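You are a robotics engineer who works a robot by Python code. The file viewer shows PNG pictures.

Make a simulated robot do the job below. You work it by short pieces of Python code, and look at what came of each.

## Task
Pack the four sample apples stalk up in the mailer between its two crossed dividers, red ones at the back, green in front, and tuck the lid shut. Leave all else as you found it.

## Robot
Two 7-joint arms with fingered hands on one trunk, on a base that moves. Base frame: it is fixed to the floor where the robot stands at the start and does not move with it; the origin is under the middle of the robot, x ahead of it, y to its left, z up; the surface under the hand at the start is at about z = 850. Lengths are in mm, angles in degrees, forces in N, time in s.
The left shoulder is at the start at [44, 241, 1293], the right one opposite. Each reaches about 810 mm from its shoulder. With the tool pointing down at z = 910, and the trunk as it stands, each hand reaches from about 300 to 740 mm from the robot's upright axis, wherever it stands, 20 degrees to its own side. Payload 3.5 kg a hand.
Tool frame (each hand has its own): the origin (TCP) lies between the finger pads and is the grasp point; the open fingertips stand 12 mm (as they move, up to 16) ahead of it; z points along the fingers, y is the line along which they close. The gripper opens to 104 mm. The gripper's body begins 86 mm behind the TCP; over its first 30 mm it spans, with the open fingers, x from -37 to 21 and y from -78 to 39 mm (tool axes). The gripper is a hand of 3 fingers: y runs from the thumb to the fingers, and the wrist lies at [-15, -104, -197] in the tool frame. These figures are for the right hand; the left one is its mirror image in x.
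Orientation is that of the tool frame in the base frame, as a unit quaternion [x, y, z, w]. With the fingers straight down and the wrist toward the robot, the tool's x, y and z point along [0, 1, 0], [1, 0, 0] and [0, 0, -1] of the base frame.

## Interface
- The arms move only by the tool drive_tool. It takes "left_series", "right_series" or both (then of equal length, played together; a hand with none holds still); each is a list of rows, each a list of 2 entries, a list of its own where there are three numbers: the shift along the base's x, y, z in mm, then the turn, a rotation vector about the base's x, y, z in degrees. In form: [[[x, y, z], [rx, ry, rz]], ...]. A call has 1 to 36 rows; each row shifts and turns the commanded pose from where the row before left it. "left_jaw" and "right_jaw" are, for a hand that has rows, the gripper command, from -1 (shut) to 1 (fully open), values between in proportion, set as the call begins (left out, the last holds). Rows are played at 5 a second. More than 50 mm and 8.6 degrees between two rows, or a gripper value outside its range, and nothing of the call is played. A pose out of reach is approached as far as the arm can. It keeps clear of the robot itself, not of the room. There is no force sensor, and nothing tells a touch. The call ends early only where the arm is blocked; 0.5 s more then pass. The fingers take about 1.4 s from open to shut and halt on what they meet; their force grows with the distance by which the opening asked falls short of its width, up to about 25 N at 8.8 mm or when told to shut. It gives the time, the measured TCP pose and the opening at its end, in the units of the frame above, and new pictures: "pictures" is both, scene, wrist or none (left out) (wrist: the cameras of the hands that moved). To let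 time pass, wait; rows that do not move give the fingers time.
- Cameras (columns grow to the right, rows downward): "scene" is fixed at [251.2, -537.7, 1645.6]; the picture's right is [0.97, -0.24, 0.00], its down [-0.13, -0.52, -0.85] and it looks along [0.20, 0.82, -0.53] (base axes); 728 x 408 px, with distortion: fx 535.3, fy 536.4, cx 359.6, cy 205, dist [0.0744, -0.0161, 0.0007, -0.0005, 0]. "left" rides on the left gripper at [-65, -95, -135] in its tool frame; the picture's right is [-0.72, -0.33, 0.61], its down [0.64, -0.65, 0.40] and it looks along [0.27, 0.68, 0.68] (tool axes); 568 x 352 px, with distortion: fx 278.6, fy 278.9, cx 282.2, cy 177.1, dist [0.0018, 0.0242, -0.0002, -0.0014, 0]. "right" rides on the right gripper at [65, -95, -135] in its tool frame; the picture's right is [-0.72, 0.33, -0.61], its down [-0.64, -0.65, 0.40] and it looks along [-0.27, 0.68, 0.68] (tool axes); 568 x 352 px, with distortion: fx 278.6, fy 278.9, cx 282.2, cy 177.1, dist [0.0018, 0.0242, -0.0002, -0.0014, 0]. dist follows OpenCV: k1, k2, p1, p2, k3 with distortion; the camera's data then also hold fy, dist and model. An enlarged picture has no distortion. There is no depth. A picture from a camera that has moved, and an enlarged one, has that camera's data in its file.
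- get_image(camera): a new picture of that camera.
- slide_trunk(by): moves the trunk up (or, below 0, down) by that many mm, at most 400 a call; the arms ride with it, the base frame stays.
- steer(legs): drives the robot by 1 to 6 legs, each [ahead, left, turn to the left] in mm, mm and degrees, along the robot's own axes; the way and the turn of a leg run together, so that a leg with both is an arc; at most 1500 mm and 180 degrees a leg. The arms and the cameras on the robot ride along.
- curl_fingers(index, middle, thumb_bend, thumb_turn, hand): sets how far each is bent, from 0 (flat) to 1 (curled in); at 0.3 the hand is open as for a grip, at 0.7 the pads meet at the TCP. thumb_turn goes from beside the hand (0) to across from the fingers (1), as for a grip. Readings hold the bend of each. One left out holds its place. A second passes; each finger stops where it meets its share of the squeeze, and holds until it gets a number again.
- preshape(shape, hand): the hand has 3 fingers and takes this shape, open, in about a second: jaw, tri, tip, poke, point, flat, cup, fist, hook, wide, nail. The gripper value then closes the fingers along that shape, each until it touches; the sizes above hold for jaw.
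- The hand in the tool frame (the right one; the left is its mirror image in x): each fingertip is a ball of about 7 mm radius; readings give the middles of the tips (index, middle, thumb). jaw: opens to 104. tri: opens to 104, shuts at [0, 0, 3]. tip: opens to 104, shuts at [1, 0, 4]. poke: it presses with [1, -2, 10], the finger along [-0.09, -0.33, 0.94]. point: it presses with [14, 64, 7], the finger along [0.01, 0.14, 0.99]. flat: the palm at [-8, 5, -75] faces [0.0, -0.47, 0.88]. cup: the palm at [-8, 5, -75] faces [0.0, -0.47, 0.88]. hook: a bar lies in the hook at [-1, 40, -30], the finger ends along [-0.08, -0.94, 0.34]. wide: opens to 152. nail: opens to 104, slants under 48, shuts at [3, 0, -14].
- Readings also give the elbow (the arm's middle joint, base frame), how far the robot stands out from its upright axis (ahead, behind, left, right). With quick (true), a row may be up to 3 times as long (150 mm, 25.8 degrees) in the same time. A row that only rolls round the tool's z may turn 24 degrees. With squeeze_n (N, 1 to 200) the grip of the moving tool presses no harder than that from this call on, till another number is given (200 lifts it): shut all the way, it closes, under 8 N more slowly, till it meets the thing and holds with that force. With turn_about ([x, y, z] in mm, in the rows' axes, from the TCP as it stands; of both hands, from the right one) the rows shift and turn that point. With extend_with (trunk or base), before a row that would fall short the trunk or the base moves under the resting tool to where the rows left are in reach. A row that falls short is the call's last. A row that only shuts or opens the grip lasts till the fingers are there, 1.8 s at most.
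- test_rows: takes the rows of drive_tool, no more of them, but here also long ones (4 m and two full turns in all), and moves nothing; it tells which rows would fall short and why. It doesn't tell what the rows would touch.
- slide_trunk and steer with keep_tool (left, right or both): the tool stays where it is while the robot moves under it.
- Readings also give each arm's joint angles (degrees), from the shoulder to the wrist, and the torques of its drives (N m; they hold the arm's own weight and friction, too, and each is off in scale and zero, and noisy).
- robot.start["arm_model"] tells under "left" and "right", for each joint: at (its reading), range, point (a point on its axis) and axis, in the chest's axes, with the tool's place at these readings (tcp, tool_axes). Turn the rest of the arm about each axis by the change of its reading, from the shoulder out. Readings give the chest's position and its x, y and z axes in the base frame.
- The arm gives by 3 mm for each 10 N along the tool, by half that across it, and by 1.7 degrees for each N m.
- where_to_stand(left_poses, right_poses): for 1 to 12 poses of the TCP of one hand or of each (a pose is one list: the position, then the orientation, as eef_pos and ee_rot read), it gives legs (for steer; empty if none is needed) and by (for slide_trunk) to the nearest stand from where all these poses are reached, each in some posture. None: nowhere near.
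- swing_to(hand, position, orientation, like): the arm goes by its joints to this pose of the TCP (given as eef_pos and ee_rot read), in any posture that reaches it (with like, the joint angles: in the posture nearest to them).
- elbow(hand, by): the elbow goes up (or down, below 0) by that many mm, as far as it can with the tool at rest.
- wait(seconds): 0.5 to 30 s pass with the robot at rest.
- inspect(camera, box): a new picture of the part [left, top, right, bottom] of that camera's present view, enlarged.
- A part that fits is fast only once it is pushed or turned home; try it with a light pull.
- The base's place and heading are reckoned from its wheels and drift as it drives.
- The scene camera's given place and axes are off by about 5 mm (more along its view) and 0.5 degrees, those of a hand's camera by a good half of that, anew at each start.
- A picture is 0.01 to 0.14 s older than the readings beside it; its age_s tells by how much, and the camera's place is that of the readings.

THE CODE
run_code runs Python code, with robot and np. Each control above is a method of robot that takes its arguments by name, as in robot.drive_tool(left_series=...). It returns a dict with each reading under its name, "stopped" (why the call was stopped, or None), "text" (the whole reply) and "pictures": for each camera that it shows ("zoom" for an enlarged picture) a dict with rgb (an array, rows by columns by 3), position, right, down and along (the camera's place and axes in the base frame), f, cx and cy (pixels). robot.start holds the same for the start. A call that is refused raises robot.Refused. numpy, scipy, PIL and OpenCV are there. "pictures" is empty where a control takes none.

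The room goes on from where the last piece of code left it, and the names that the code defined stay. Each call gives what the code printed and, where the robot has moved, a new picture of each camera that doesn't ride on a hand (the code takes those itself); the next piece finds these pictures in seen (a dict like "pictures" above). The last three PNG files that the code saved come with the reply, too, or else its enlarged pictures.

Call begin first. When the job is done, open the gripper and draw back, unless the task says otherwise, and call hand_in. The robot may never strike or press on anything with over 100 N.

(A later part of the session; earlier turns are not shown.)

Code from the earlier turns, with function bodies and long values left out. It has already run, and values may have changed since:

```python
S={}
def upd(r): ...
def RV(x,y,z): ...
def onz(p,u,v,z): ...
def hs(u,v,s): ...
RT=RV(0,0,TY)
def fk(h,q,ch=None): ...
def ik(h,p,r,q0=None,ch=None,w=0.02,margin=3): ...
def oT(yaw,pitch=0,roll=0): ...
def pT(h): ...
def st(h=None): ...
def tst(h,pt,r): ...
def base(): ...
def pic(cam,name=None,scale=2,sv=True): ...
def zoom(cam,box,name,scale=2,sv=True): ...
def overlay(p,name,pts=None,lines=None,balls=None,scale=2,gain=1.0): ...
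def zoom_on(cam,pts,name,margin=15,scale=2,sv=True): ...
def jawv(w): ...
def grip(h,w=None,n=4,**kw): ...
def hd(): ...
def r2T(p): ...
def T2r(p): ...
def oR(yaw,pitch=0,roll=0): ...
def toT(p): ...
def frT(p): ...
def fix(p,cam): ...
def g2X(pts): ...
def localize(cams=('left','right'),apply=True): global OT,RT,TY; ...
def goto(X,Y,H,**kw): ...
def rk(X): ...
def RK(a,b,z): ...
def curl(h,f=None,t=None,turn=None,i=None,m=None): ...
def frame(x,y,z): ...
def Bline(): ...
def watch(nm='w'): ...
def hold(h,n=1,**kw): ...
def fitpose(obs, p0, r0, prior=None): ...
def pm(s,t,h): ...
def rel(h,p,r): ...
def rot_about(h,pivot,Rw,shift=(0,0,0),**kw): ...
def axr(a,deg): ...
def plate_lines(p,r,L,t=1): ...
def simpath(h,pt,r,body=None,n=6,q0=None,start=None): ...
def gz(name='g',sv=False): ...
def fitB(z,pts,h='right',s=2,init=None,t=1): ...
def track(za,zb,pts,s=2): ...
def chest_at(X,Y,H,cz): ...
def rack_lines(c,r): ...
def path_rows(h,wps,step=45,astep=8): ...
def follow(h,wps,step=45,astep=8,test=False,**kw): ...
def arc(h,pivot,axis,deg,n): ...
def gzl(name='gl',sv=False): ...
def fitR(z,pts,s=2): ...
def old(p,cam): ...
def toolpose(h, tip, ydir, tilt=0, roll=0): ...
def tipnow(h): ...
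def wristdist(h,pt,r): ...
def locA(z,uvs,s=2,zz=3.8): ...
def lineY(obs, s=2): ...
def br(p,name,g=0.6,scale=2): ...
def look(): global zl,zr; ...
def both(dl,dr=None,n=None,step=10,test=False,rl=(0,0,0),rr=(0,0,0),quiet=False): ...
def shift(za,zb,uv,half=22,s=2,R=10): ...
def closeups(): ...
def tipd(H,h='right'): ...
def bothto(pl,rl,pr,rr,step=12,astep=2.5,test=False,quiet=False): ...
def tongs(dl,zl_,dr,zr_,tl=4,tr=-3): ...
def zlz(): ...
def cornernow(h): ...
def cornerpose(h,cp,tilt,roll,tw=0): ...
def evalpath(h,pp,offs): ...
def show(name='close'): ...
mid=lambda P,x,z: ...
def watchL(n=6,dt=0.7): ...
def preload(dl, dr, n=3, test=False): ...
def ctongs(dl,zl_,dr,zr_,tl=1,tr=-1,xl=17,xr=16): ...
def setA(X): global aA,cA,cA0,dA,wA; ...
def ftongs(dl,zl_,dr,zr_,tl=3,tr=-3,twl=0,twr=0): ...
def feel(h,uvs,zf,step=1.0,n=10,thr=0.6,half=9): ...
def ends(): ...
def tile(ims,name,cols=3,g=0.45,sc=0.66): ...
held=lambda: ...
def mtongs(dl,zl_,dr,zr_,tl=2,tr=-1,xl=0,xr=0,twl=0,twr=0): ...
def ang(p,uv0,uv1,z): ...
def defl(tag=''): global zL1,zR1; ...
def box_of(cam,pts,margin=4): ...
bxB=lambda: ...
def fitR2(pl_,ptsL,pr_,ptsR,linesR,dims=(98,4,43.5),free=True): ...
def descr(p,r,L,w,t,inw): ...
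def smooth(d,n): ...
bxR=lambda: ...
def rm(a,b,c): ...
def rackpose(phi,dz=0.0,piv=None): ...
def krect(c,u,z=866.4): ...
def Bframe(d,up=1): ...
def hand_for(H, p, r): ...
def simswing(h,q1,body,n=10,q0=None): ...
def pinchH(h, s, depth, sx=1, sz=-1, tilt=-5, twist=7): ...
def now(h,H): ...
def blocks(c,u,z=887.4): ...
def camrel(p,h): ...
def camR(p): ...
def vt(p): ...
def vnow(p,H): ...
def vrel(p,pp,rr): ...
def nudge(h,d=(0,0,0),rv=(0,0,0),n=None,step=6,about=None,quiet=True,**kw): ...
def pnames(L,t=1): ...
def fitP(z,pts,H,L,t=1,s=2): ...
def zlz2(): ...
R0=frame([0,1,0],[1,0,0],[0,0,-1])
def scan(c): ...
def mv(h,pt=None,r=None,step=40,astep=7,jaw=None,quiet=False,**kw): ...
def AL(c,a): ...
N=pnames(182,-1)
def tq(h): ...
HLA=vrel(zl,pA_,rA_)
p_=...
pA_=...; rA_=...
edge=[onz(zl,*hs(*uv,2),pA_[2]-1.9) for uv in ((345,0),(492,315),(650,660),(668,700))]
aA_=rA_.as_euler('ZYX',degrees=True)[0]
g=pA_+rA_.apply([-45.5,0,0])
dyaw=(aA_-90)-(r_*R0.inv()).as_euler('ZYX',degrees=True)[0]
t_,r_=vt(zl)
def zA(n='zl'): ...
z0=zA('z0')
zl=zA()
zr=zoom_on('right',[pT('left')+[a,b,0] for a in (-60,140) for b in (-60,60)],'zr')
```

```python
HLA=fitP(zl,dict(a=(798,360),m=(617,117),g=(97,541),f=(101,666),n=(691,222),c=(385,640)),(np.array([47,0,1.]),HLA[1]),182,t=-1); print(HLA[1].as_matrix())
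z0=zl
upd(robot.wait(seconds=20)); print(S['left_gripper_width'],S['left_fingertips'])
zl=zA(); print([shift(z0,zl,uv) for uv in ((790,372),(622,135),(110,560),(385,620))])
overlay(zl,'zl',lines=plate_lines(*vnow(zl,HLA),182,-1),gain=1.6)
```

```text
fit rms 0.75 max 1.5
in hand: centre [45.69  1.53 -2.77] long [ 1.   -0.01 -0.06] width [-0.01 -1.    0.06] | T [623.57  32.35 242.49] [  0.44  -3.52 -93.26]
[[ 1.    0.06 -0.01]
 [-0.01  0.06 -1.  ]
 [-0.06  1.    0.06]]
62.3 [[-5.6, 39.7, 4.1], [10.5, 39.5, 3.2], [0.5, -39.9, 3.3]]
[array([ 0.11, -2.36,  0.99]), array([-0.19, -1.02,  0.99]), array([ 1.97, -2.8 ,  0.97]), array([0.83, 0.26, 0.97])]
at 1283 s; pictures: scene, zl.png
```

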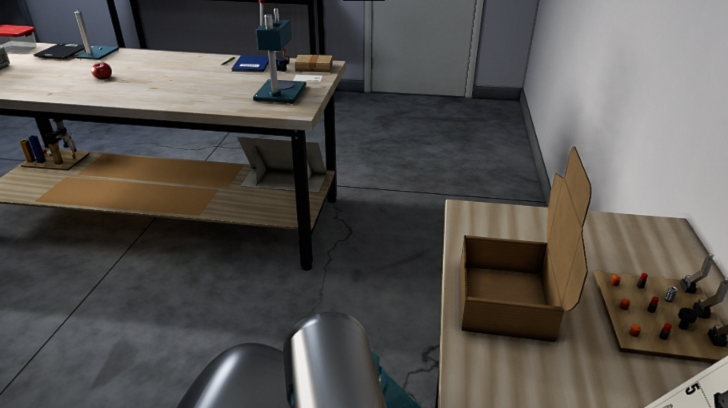

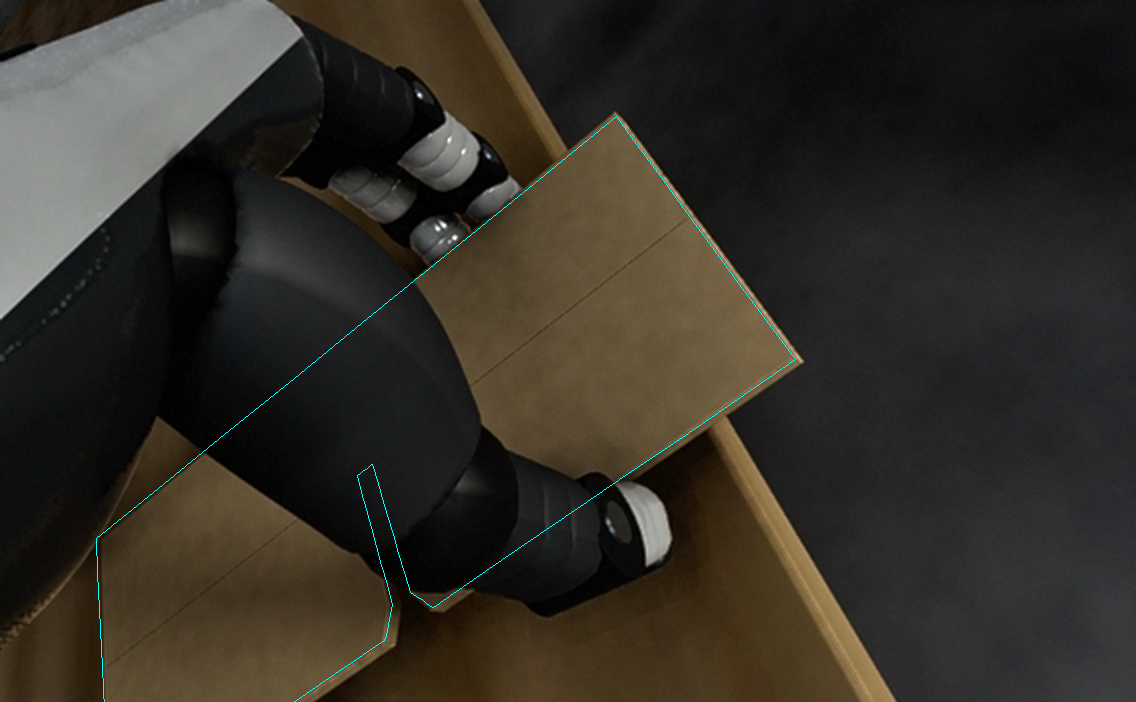

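```python
PTS=((790,372),(622,135),(110,560),(385,620))
z0=zl
curl('left',f=0.52,t=0.52); hold('left',3)
z1=zA(); print([shift(z0,z1,uv) for uv in PTS])
upd(robot.wait(seconds=20)); print(S['left_gripper_width'],S['left_fingertips'])
zl=zA(); print([shift(z1,zl,uv) for uv in PTS])
overlay(zl,'zl',lines=plate_lines(*vnow(zl,HLA),182,-1),gain=1.6)
```

```text
left curl {'index': 0.52, 'middle': 0.52, 'thumb_bend': 0.52} [[-5.8, 40.8, 3.6], [11.1, 37.6, 3.5], [-0.5, -38.7, 2.7]] [0.44, 0.46, 0.47, 0.99]
[array([ 0.02, -1.13,  0.99]), array([ 0.42, -0.29,  0.98]), array([ 5.1 , -6.83,  0.9 ]), array([-4.88, -3.66,  0.97])]
65.3 [[-5.8, 40.8, 3.6], [11.1, 37.6, 3.5], [-0.5, -38.7, 2.7]]
[array([0.01, 0.  , 1.  ]), array([-0.01,  0.01,  1.  ]), array([ 0.01, -0.01,  1.  ]), array([-0.01, -0.01,  1.  ])]
at 1304 s; pictures: scene, zl.png
```

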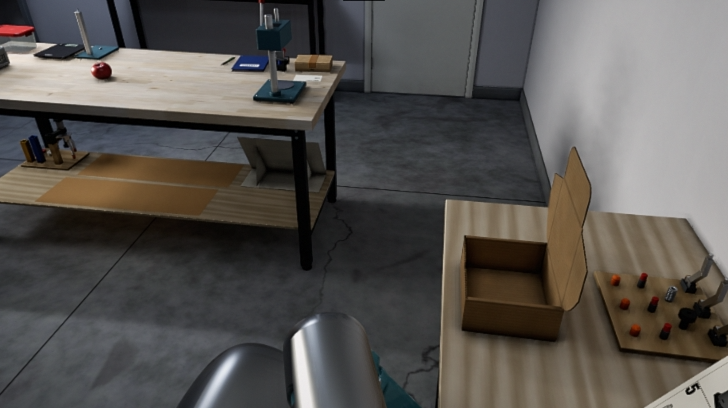

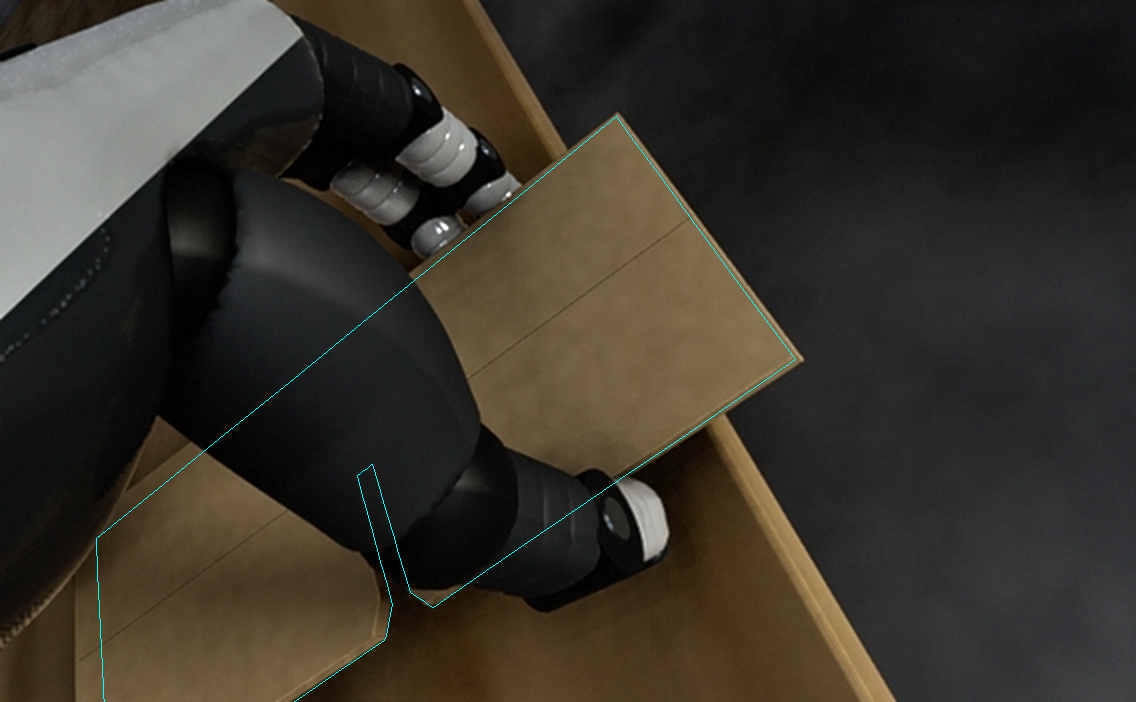

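```python
z0=zl
rows=[[[0,0,25],[0,0,0]],[[0,0,-20],[0,0,0]],[[0,0,25],[0,0,0]],[[0,0,-20],[0,0,0]],[[0,20,0],[0,0,0]],[[0,-20,0],[0,0,0]],[[-15,0,0],[0,0,0]],[[15,0,0],[0,0,0]],[[0,0,0],[0,0,0]]]
upd(robot.drive_tool(left_series=rows)); hold('left',2); st('left')
zl=zA(); print([shift(z0,zl,uv) for uv in ((790,372),(622,135),(690,220),(372,620))]); br(zl,'zl')
```

```text
left T [577.9  34.  250.9] ypr [-90.2  -0.1  -0. ] w 65.3 q [77, 9, -128, 48, -6, 15, 63] elb [506. 259. 683.] stop None
[array([-0.11,  0.41,  0.99]), array([-0.04,  0.19,  0.99]), array([1.98, 3.02, 0.99]), array([-0.94, -0.08,  0.92])]
at 1307 s; pictures: scene, zl.png
```

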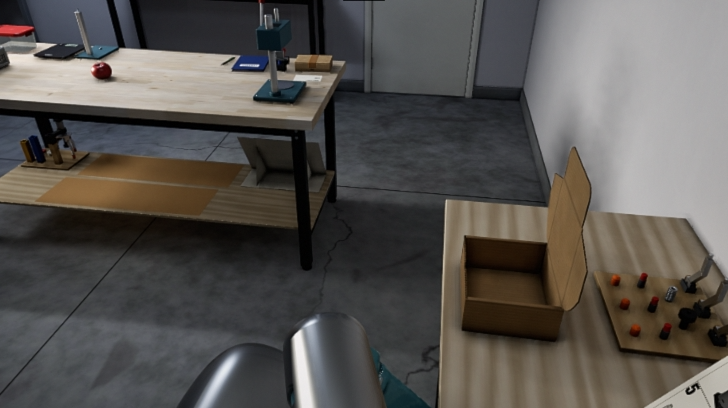

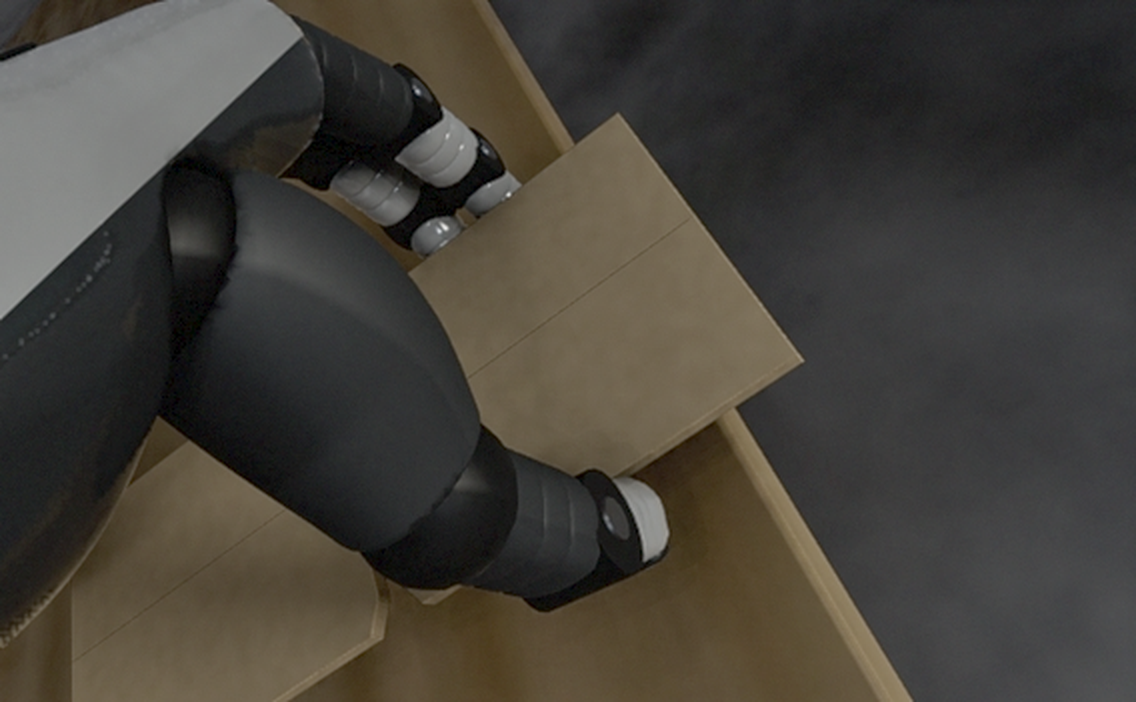

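```python
z0=zl
mv('left',[540,110,390],oT(-60),step=12,astep=3); hold('left',1)
zl=zA(); print([shift(z0,zl,uv) for uv in ((790,372),(622,135),(372,620))])
goto(-170,60,-4); st()
zl=zA(); print([shift(z0,zl,uv) for uv in ((790,372),(622,135),(372,620))]); br(zl,'zl')
```

```text
STOPPED stopped in row 5 (left hand): the arm was blocked; the commanded pose is now the measured one
left T [569.3  47.7 277.3] ypr [-84.1  -0.1   0.1] w 65.3 q [82, 17, -128, 66, -5, 3, 64] elb [525. 298. 708.] stop stopped in row 5 (left hand): the arm was blocked; the commanded pose is now the measured one
Traceback (most recent call last):
  File "code271", line 2, in <module>
    mv('left',[540,110,390],oT(-60),step=12,astep=3); hold('left',1)
    ~~^^^^^^^^^^^^^^^^^^^^^^^^^^^^^^^^^^^^^^^^^^^^^^
  File "code251", line 15, in mv
    if 'out of reach' in res['text'] or res['stopped']: raise RuntimeError('fell short')
                                                        ^^^^^^^^^^^^^^^^^^^^^^^^^^^^^^^^
RuntimeError: fell short
at 1308 s; pictures: scene
```

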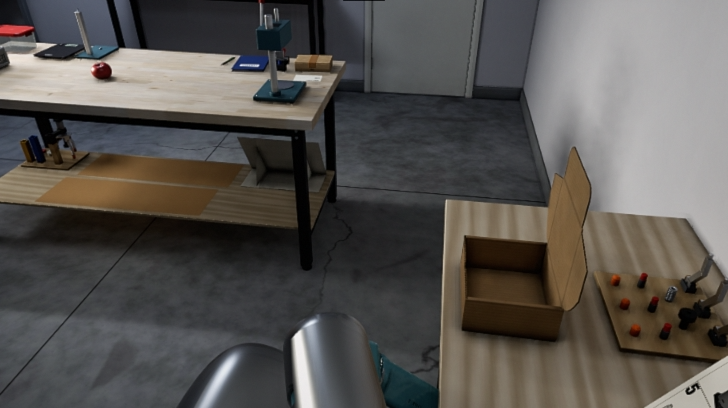

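```python
print(tq('left'),S['left_fingertips'],S['left_gripper_width'])
print(toT(fk('left',S['left_joint angles'])[2]).round())
zl=zA(); print([shift(z0,zl,uv) for uv in ((790,372),(622,135),(372,620))]); br(zl,'zl')
zs=zoom('scene',[300,300,480,408],'zs')
pr=pic('right','pr')
```

```text
[12.77  1.88  2.2   1.2   0.05  0.23  0.05] [[-5.8, 40.8, 3.6], [11.1, 37.6, 3.5], [-0.5, -38.7, 2.7]] 65.3
[[286. 181. 897.]
 [291. 247. 897.]
 [362. 269. 846.]
 [521. 299. 707.]
 [554. 263. 628.]
 [574. 154. 474.]
 [577. 121. 430.]]
[array([0.04, 0.27, 0.99]), array([0.05, 0.12, 0.91]), array([ 0.12, -0.25,  0.9 ])]
at 1308 s; pictures: zl.png, zs.png, pr.png
```

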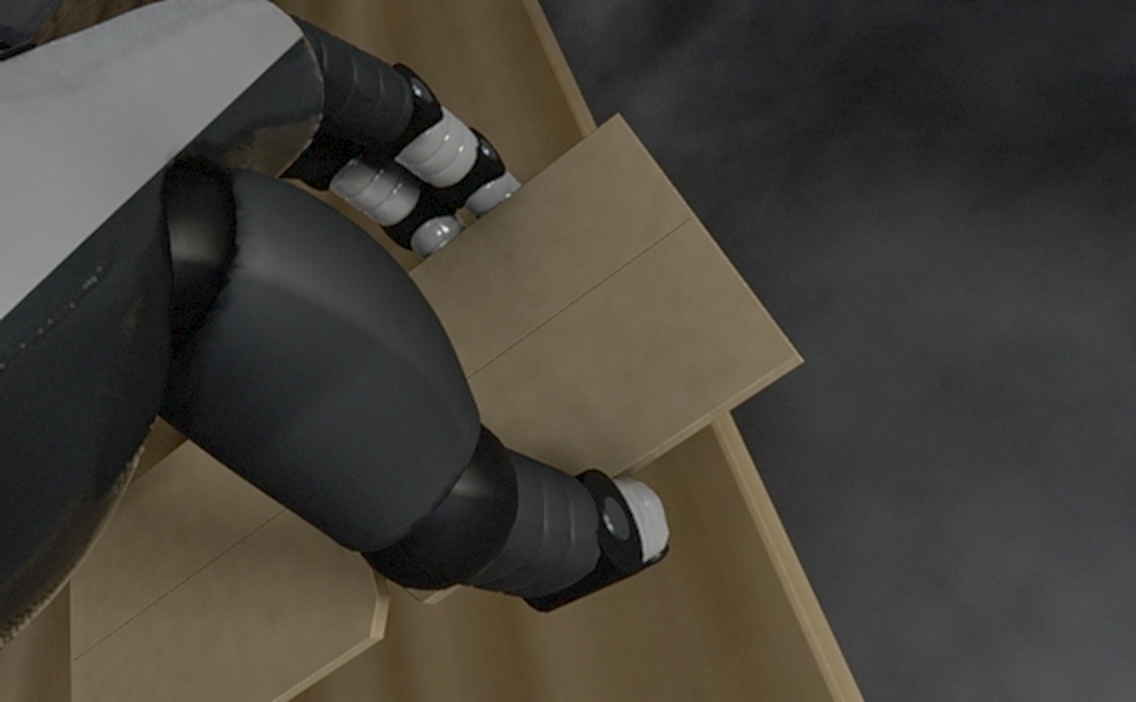

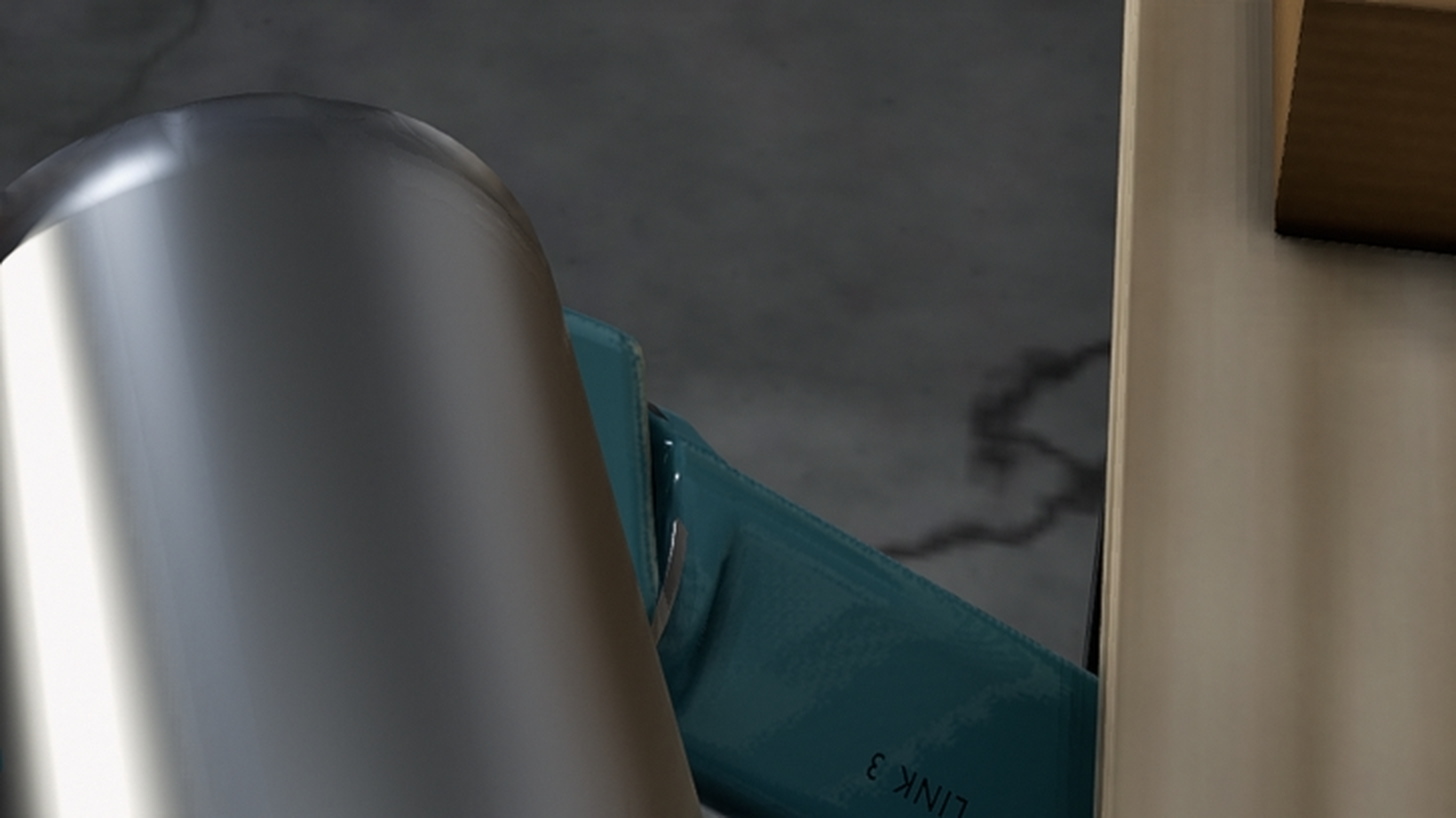

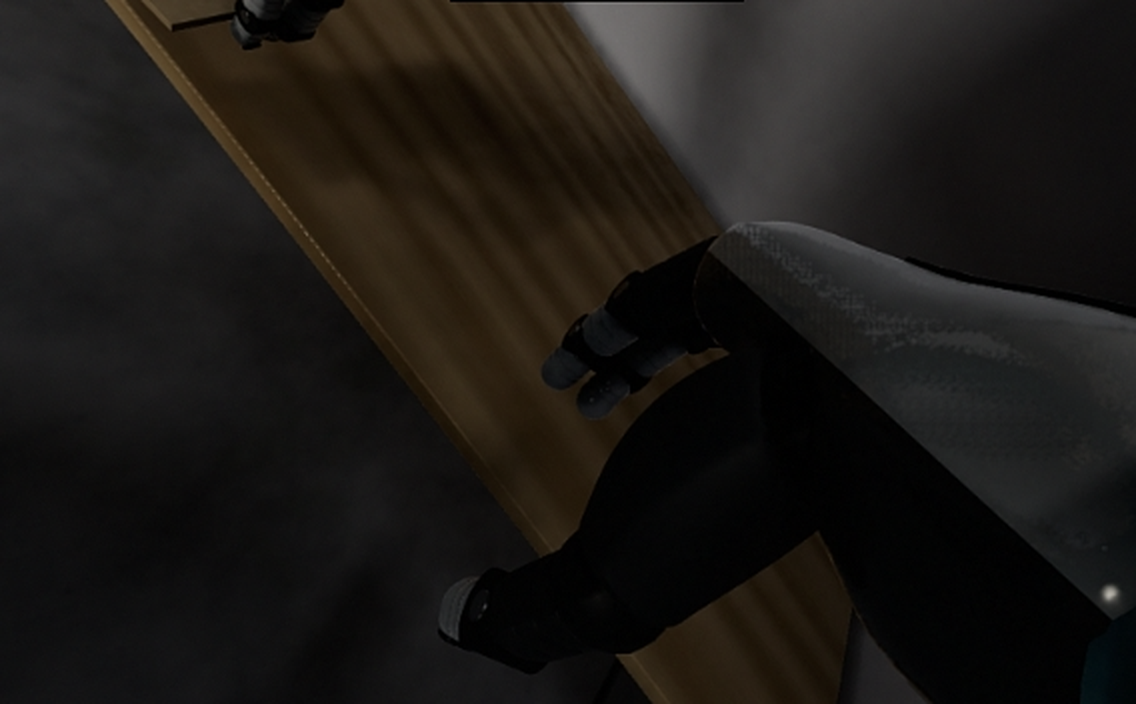

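```python
r=upd(robot.steer(legs=[[-270,0,0]])); print(r['stopped']); base(); st()
zl=zA(); print([shift(z0,zl,uv) for uv in ((790,372),(622,135),(372,620))])
mv('left',r2T([450,130,380]),oR(-60),step=12,astep=3); hold('left',1)
zl=zA(); print([shift(z0,zl,uv) for uv in ((790,372),(622,135),(372,620))]); br(zl,'zl'); base()
```

```text
None
base T [-180.98   43.1 ] -4.291449841968042 out [532.0, 240.0, 387.0, 468.0] chest z 908.4
left T [301.6  69.6 277.1] ypr [-84.3  -0.1   0.1] w 65.3 q [81, 17, -128, 66, -5, 3, 64] elb [252. 318. 707.] stop None
right T [ 196.2 -216.6  371.1] ypr [15.9  0.2  0. ] w 69.6 q [-5, 32, -16, 117, 9, -38, 12] elb [-142. -359.  667.] stop None
[array([-0.18,  0.08,  0.99]), array([-0.03,  0.17,  0.99]), array([-0.21, -1.22,  0.81])]
left T [279.6 138.4 381.1] ypr [-64.3  -0.1   0.2] w 65.0 q [90, 43, -125, 107, -2, -24, 66] elb [237. 441. 772.] stop None
[array([-0.23,  0.34,  0.98]), array([-0.28,  0.21,  0.98]), array([-0.07, -0.48,  0.76])]
base T [-181.19   41.37] -4.191449841968044 out [504.0, 240.0, 505.0, 468.0] chest z 908.4
at 1314 s; pictures: scene, zl.png
```

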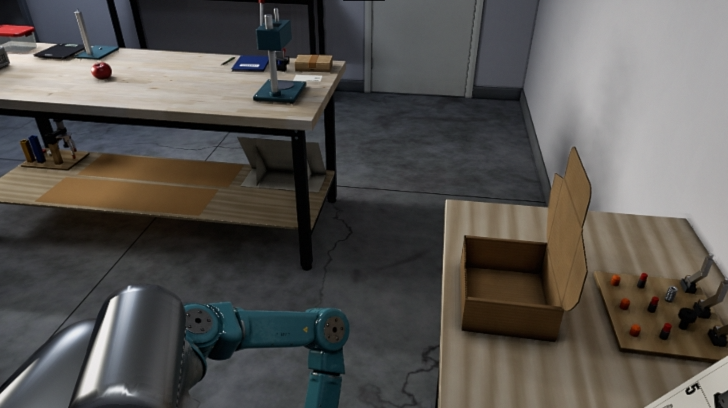

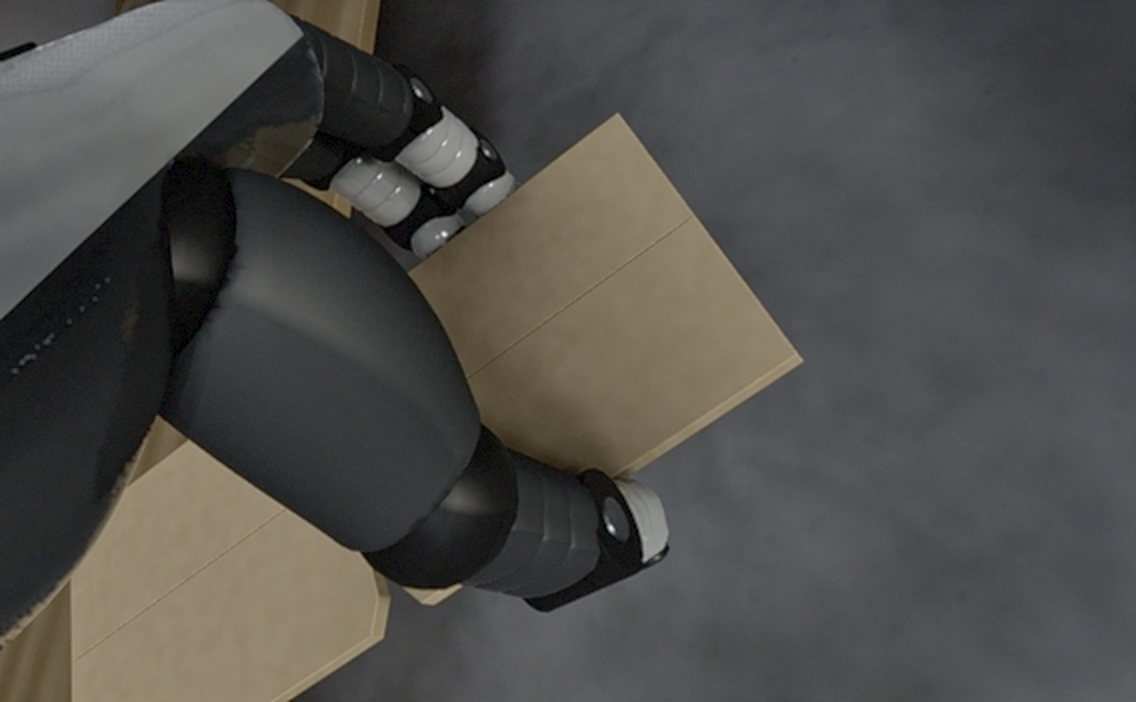

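```python
for by in (160,168):
    r=upd(robot.slide_trunk(by=by)); print(r['stopped']); base(); st()
    if r['stopped']: raise RuntimeError
zl=zA(); print([shift(z0,zl,uv) for uv in ((790,372),(622,135),(372,620))])
tst('left',r2T([450,130,900]),oR(-60)); tst('right',r2T([440,-220,900]),oR(20))
```

```text
None
base T [-181.1    41.41] -4.191449841968044 out [504.0, 240.0, 492.0, 466.0] chest z 1065.3
left T [278.3 139.2 539.7] ypr [-64.3   0.1   0.1] w 65.0 q [73, 41, -112, 93, 35, -16, 28] elb [167. 432. 919.] stop None
right T [ 197.2 -217.6  530.1] ypr [15.9  0.2  0. ] w 69.6 q [-3, 32, -20, 109, 16, -43, 10] elb [-152. -355.  803.] stop None
None
base T [-181.1    41.41] -4.191449841968044 out [504.0, 240.0, 464.0, 461.0] chest z 1236.7
left T [278.4 138.6 707.4] ypr [-64.3   0.2   0.2] w 64.9 q [65, 35, -110, 79, 73, -13, -9] elb [ 125.  408. 1092.] stop None
right T [ 196.5 -216.8  696.5] ypr [15.9  0.2  0. ] w 69.6 q [0, 31, -24, 99, 20, -43, 8] elb [-155. -349.  971.] stop None
[array([-0.4 ,  0.15,  0.98]), array([-0.32, -0.06,  0.97]), array([-0.28, -1.15,  0.76])]
every row is in reach
left fingertips at the last pose, as now bent (base frame): [[304.0, -31.0, 897.0], [321.0, -28.0, 897.0], [307.0, 49.0, 898.0]]
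every row is in reach
right fingertips at the last pose, as now bent (base frame): [[178.0, -294.0, 897.0], [175.0, -311.0, 897.0], [93.0, -288.0, 898.0]]
at 1319 s; pictures: scene, 1899_zoom.png
```

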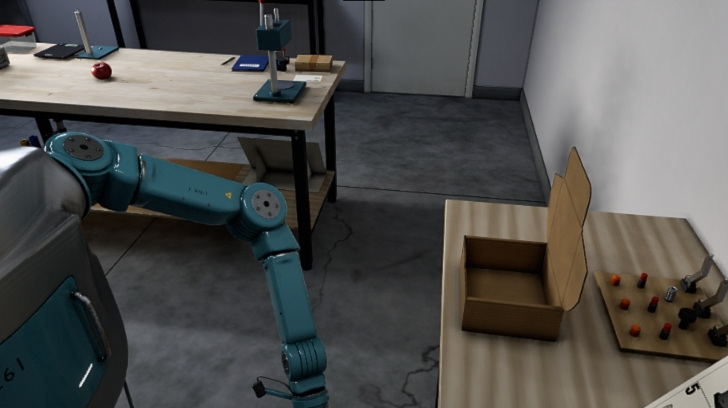

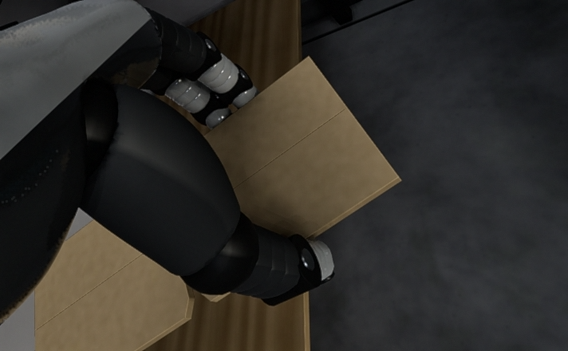

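```python
mv('left',r2T([450,100,900]),oR(-70),step=15,astep=3); mv('left',r2T([490,30,1010]),oR(-80,10),step=15,astep=3)
mv('right',r2T([440,-220,900]),oR(20)); mv('right',r2T([520,-200,1100]),oR(20,10))
hold('left',1); zl=zA(); print([shift(z0,zl,uv) for uv in ((790,372),(622,135),(372,620))])
HLA=fitP(zl,dict(a=(799,354),m=(618,114),f=(74,661),n=(691,218),c=(370,634),b=(422,598)),HLA,182,t=-1)
overlay(zl,'zl',lines=plate_lines(*vnow(zl,HLA),182,-1),gain=1.3)
ch=chest_at(80,130,0,1236)
def Aho(tilt,yaw=0): return RV(0,0,yaw)*RV(-90+tilt,0,0)*RV(0,0,0)
for pit in (50,60):
    r1=oT(-90,pit); p1=np.array([565,130,1000.]); pa=p1+(RT.inv()*r1).apply(HLA[0]); ra=RT.inv()*r1*HLA[1]
    q,e=ik('left',frT(p1),r1,[60,40,-70,90,90,-10,-10],ch); print(pit,q.round(),round(e,1),toT(fk('left',q,ch)[2])[[3,5]].round().tolist())
    HRA=pinchH('right',32,28,sx=-1,sz=1)
    p2,r2=hand_for(HRA,pa,ra); q,e=ik('right',frT(p2),r2,[70,40,-70,80,100,-40,-10],ch); print(p2,(RT.inv()*r2*R0.inv()).as_euler('ZYX',degrees=True),q.round(),round(e,1),toT(fk('right',q,ch)[2])[[3,5]].round().tolist())
```

```text
left T [274.4 109.7 902.3] ypr [-73.9  -0.1  -0.2] w 65.1 q [86, 44, -103, 106, 83, -36, -9] elb [ 136.  450. 1186.] stop None
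left T [ 309.2   33.7 1008.2] ypr [-84.6   9.9  -0. ] w 64.8 q [90, 35, -92, 95, 107, -43, -31] elb [ 164.  409. 1207.] stop None
right T [ 242.4 -210.5  900. ] ypr [15.9  0.2  0. ] w 69.6 q [16, 37, -19, 124, 32, -79, 16] elb [ -82. -382.  998.] stop None
right T [ 322.5 -196.4 1099.8] ypr [15.8  9.7  0.2] w 69.6 q [50, 30, -18, 119, 43, -98, 19] elb [  50. -362. 1065.] stop None
[array([-3.17, -3.12,  0.94]), array([-1.08, -0.94,  0.99]), array([ -4.72, -10.  ,   0.64])]
fit rms 0.85 max 1.9
in hand: centre [44.81  2.36 -6.77] long [ 0.99 -0.01 -0.11] width [-0.01 -1.    0.05] | T [ 354.28   36.06 1016.61] [   7.36   -6.22 -103.02]
50 [ 46.  26. -43.  81. 125. -58. -79.] 0.0 [[335.0, 483.0, 1032.0], [580.0, 348.0, 1047.0]]
[ 641.66  133.   1012.88] [107.61 -40.81 -10.72] [ 69.  11. -48.  41. 124. -80. -96.] 0.0 [[414.0, -145.0, 1113.0], [684.0, -71.0, 1094.0]]
60 [ 41.  20. -36.  75. 130. -64. -88.] 0.0 [[321.0, 460.0, 1010.0], [580.0, 353.0, 1008.0]]
[ 641.66  135.19 1012.16] [105.53 -31.23  -7.2 ] [ 73.  11. -54.  45. 119. -77. -88.] 0.0 [[421.0, -148.0, 1129.0], [684.0, -52.0, 1127.0]]
at 1329 s; pictures: scene, zl.png
```

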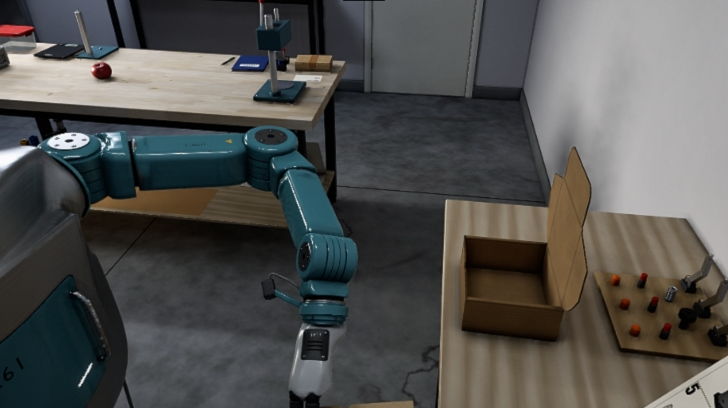

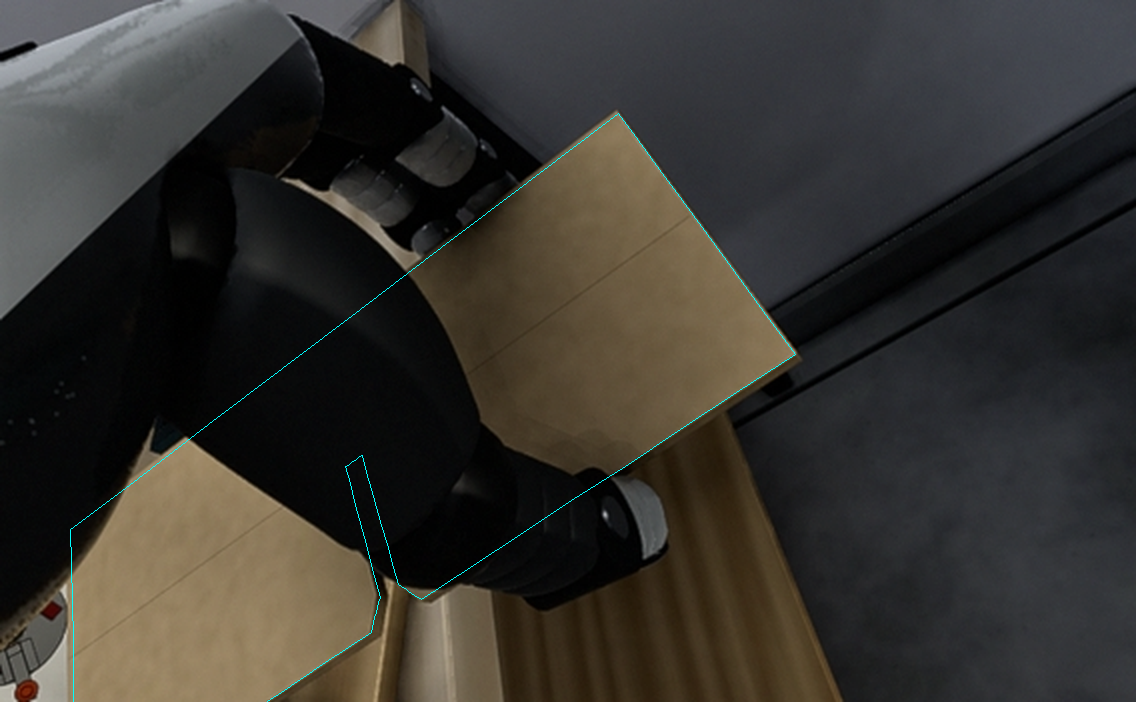

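```python
goto(85,130,0); st(); localize(cams=('right',)); base()
r1=oT(-98,55); p1=np.array([570,135,995.])
simpath('left',p1,r1,body=np.array([HLA[0]+HLA[1].apply([a,0,b]) for a in(-91,91) for b in (-34,34)]))
tst('left',p1,r1)
z1=zA(); print([shift(zl,z1,uv) for uv in ((790,372),(622,135),(372,620))])
```

```text
base T [ 88.34 126.73] -0.19144984196804415 out [589.0, 240.0, 456.0, 458.0] chest z 1236.6
left T [ 581.1  156.1 1009.3] ypr [-80.5   9.9   0.1] w 64.8 q [90, 35, -92, 95, 107, -43, -31] elb [ 408.  522. 1209.] stop None
right T [ 608.2  -72.6 1098.4] ypr [19.8  9.6  0.2] w 69.6 q [50, 31, -18, 119, 43, -98, 19] elb [ 348. -256. 1068.] stop None
drift [-1.36  2.92  0.73  1.05] n [2814] rms 0.1983388852454894
base T [ 86.98 129.65] 0.535501713129058 out [589.0, 240.0, 456.0, 458.0] chest z 1236.6
[83, 37, -85, 93, 114, -42, -43] 0.0 elb [ 394.  533. 1180.] wr [ 575.  320. 1164.] body [529. 119. 994.] [ 716.  213. 1033.]
[76, 37, -79, 90, 122, -43, -56] 0.0 elb [ 386.  534. 1151.] wr [ 582.  334. 1139.] body [528. 117. 989.] [ 714.  201. 1032.]
[69, 36, -72, 86, 129, -47, -68] 0.0 elb [ 378.  528. 1123.] wr [ 589.  344. 1112.] body [528. 117. 983.] [ 712.  188. 1032.]
[63, 33, -66, 81, 136, -52, -78] 0.0 elb [ 372.  516. 1098.] wr [ 598.  351. 1083.] body [527. 117. 978.] [ 709.  175. 1033.]
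[57, 29, -59, 74, 139, -59, -87] 0.0 elb [ 367.  497. 1073.] wr [ 606.  354. 1053.] body [525. 118. 972.] [ 709.  161. 1033.]
[55, 24, -56, 66, 144, -67, -95] 0.0 elb [ 367.  476. 1058.] wr [ 616.  352. 1023.] body [522. 111. 967.] [ 708.  155. 1034.]
every row is in reach
left fingertips at the last pose, as now bent (base frame): [[550.0, -139.0, 1027.0], [566.0, -147.0, 1025.0], [581.0, -103.0, 962.0]]
[array([ -6.93, -10.  ,   0.47]), array([-2.17, -2.55,  0.81]), array([-10.  , -10.  ,   0.48])]
at 1331 s; pictures: scene, 1913_zoom.png
```

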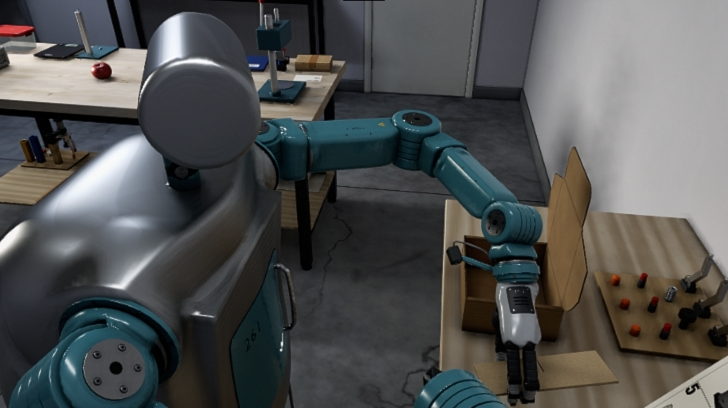

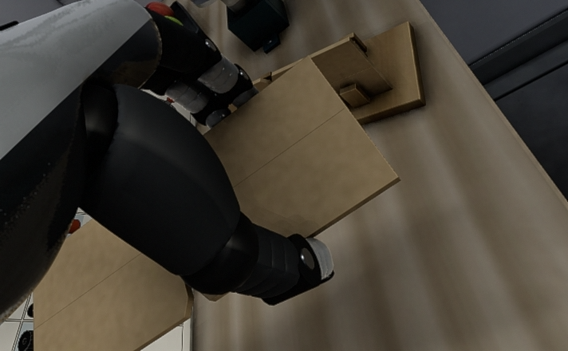

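```python
p1=np.array([562,128,995.]); r1=oT(-96,55)
mv('right',[590,-110,1130],oT(50,15))
mv('left',p1,r1,step=10,astep=3); hold('left',2)
zl=zA(); overlay(zl,'zl',lines=plate_lines(*vnow(zl,HLA),182,-1),gain=1.3)
pa,ra=vnow(zl,HLA)
HRA=pinchH('right',32,28,sx=-1,sz=1); print(HRA[0],HRA[1].as_matrix())
p2,r2=hand_for(HRA,pa,ra); zd=(RT.inv()*r2).apply([0,0,1]); print(p2,ra.inv().apply(p2-pa))
simpath('right',p2-90*zd,r2); tst('right',p2-90*zd,r2)
pr=pic('right','pr',sv=False); overlay(pr,'pr',lines=plate_lines(pa,ra,182,1),gain=1.3)
```

```text
right T [ 589.1 -111.7 1131.7] ypr [50.1 15.2  0.2] w 69.6 q [49, 38, -4, 109, 76, -94, -15] elb [ 332. -292. 1081.] stop None
left T [562.1 126.6 996.2] ypr [-95.7  55.2  -0.1] w 64.6 q [51, 24, -53, 71, 142, -63, -93] elb [ 353.  482. 1048.] stop None
[31.82  3.38  5.98] [[-0.99  0.12  0.01]
 [-0.12 -0.99 -0.09]
 [-0.   -0.09  1.  ]]
[ 638.33  123.46 1007.44] [32. -0. -6.]
[49, 36, -7, 105, 80, -89, -22] 0.0 elb [ 334. -282. 1076.] wr [ 523. -227. 1275.] 
[50, 34, -11, 101, 85, -85, -30] 0.0 elb [ 341. -271. 1073.] wr [ 545. -214. 1256.] 
[51, 32, -15, 95, 90, -82, -39] 0.0 elb [ 351. -259. 1073.] wr [ 570. -198. 1236.] 
[54, 28, -18, 88, 95, -82, -49] 0.0 elb [ 364. -239. 1074.] wr [ 598. -179. 1216.] 
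[56, 22, -20, 79, 98, -84, -60] 0.0 elb [ 380. -211. 1076.] wr [ 626. -156. 1197.] 
[60, 16, -21, 67, 100, -88, -71] 0.0 elb [ 397. -180. 1085.] wr [ 657. -130. 1178.] 
every row is in reach
right fingertips at the last pose, as now bent (base frame): [[608.0, -168.0, 1100.0], [624.0, -174.0, 1102.0], [596.0, -238.0, 1052.0]]
at 1337 s; pictures: scene, zl.png, pr.png
```

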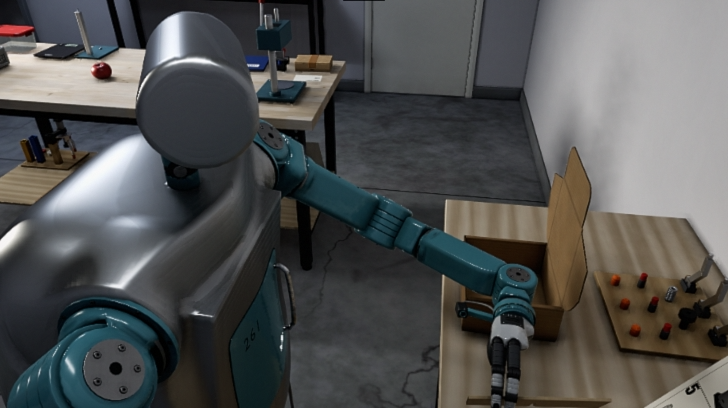

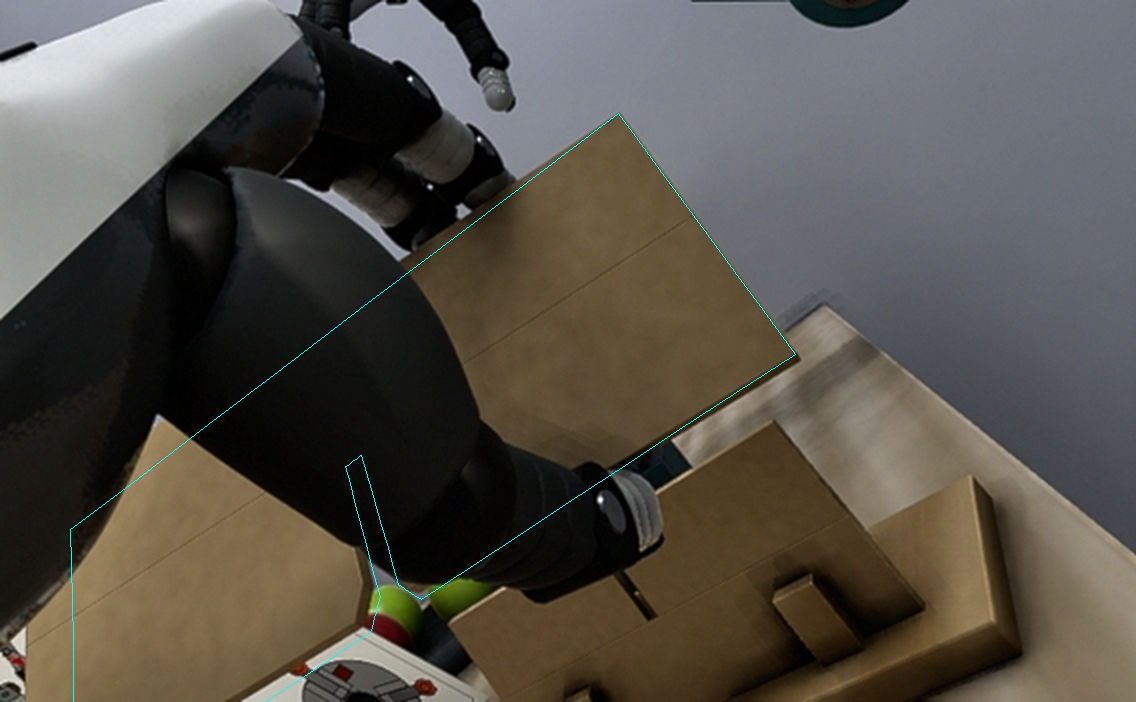

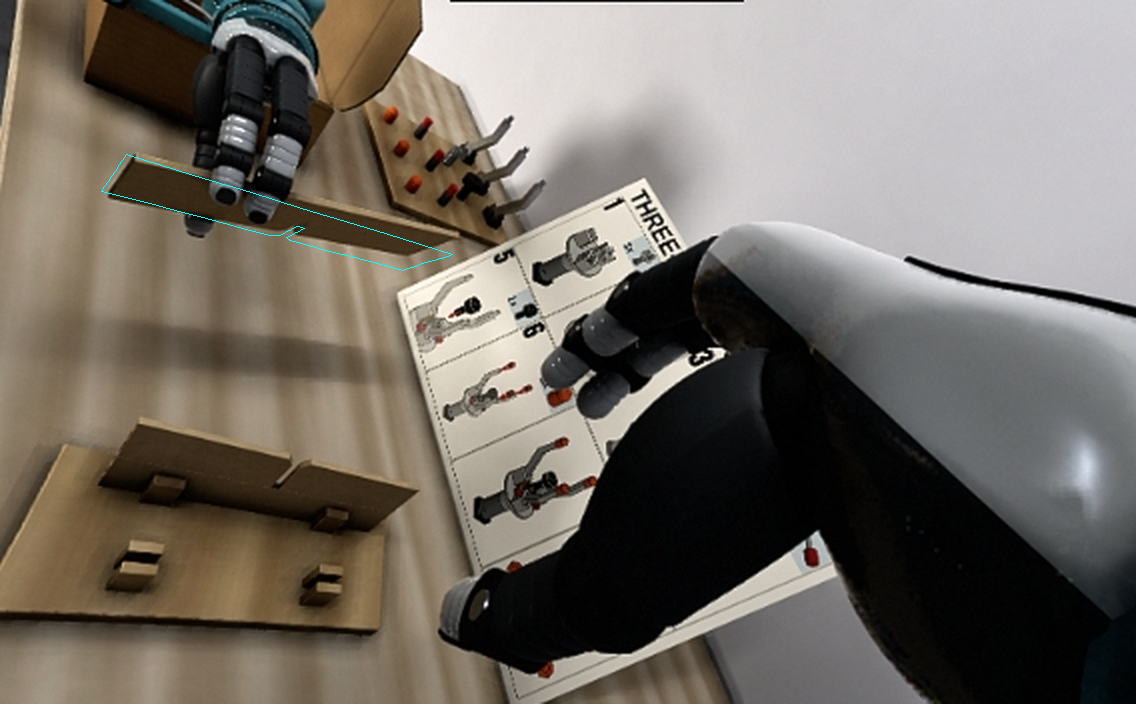

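```python
HLA=fitP(zl,dict(a=(798,355),m=(619,115),f=(28,643),n=(695,215),c=(352,624)),HLA,182,t=-1)
pa,ra=vnow(zl,HLA)
p2,r2=hand_for(HRA,pa,ra); zd=(RT.inv()*r2).apply([0,0,1]); print(p2)
tst('right',p2-70*zd,r2)
mv('right',p2-100*zd+[0,-20,0],r2,jaw=jawv(50)); mv('right',p2-70*zd,r2,step=15); hold('right',2)
zr=zoom('right',[20,80,400,340],'zr',sv=False); overlay(zr,'zr',lines=plate_lines(pa,ra,182,1),gain=1.3)
zl=zA(); overlay(zl,'zl',lines=plate_lines(*vnow(zl,HLA),182,-1),gain=1.3)
```

```text
fit rms 1.12 max 1.7
in hand: centre [ 43.84   3.93 -12.14] long [ 0.98 -0.   -0.18] width [ 0.01 -1.    0.07] | T [ 606.03  130.3  1005.04] [   3.15   -5.87 -149.46]
[ 637.46  128.98 1013.45]
every row is in reach
right fingertips at the last pose, as now bent (base frame): [[612.0, -150.0, 1089.0], [628.0, -155.0, 1092.0], [606.0, -222.0, 1043.0]]
right T [ 631.3   51.3 1093.6] ypr [106.   33.8 -12.3] w 50.3 q [61, 14, -14, 66, 95, -96, -73] elb [ 403. -175. 1088.] stop None
right T [ 633.3   88.6 1070.1] ypr [105.9  34.3 -12.2] w 50.3 q [60, 12, -19, 65, 95, -90, -75] elb [ 401. -159. 1080.] stop None
at 1341 s; pictures: scene, zr.png, zl.png
```

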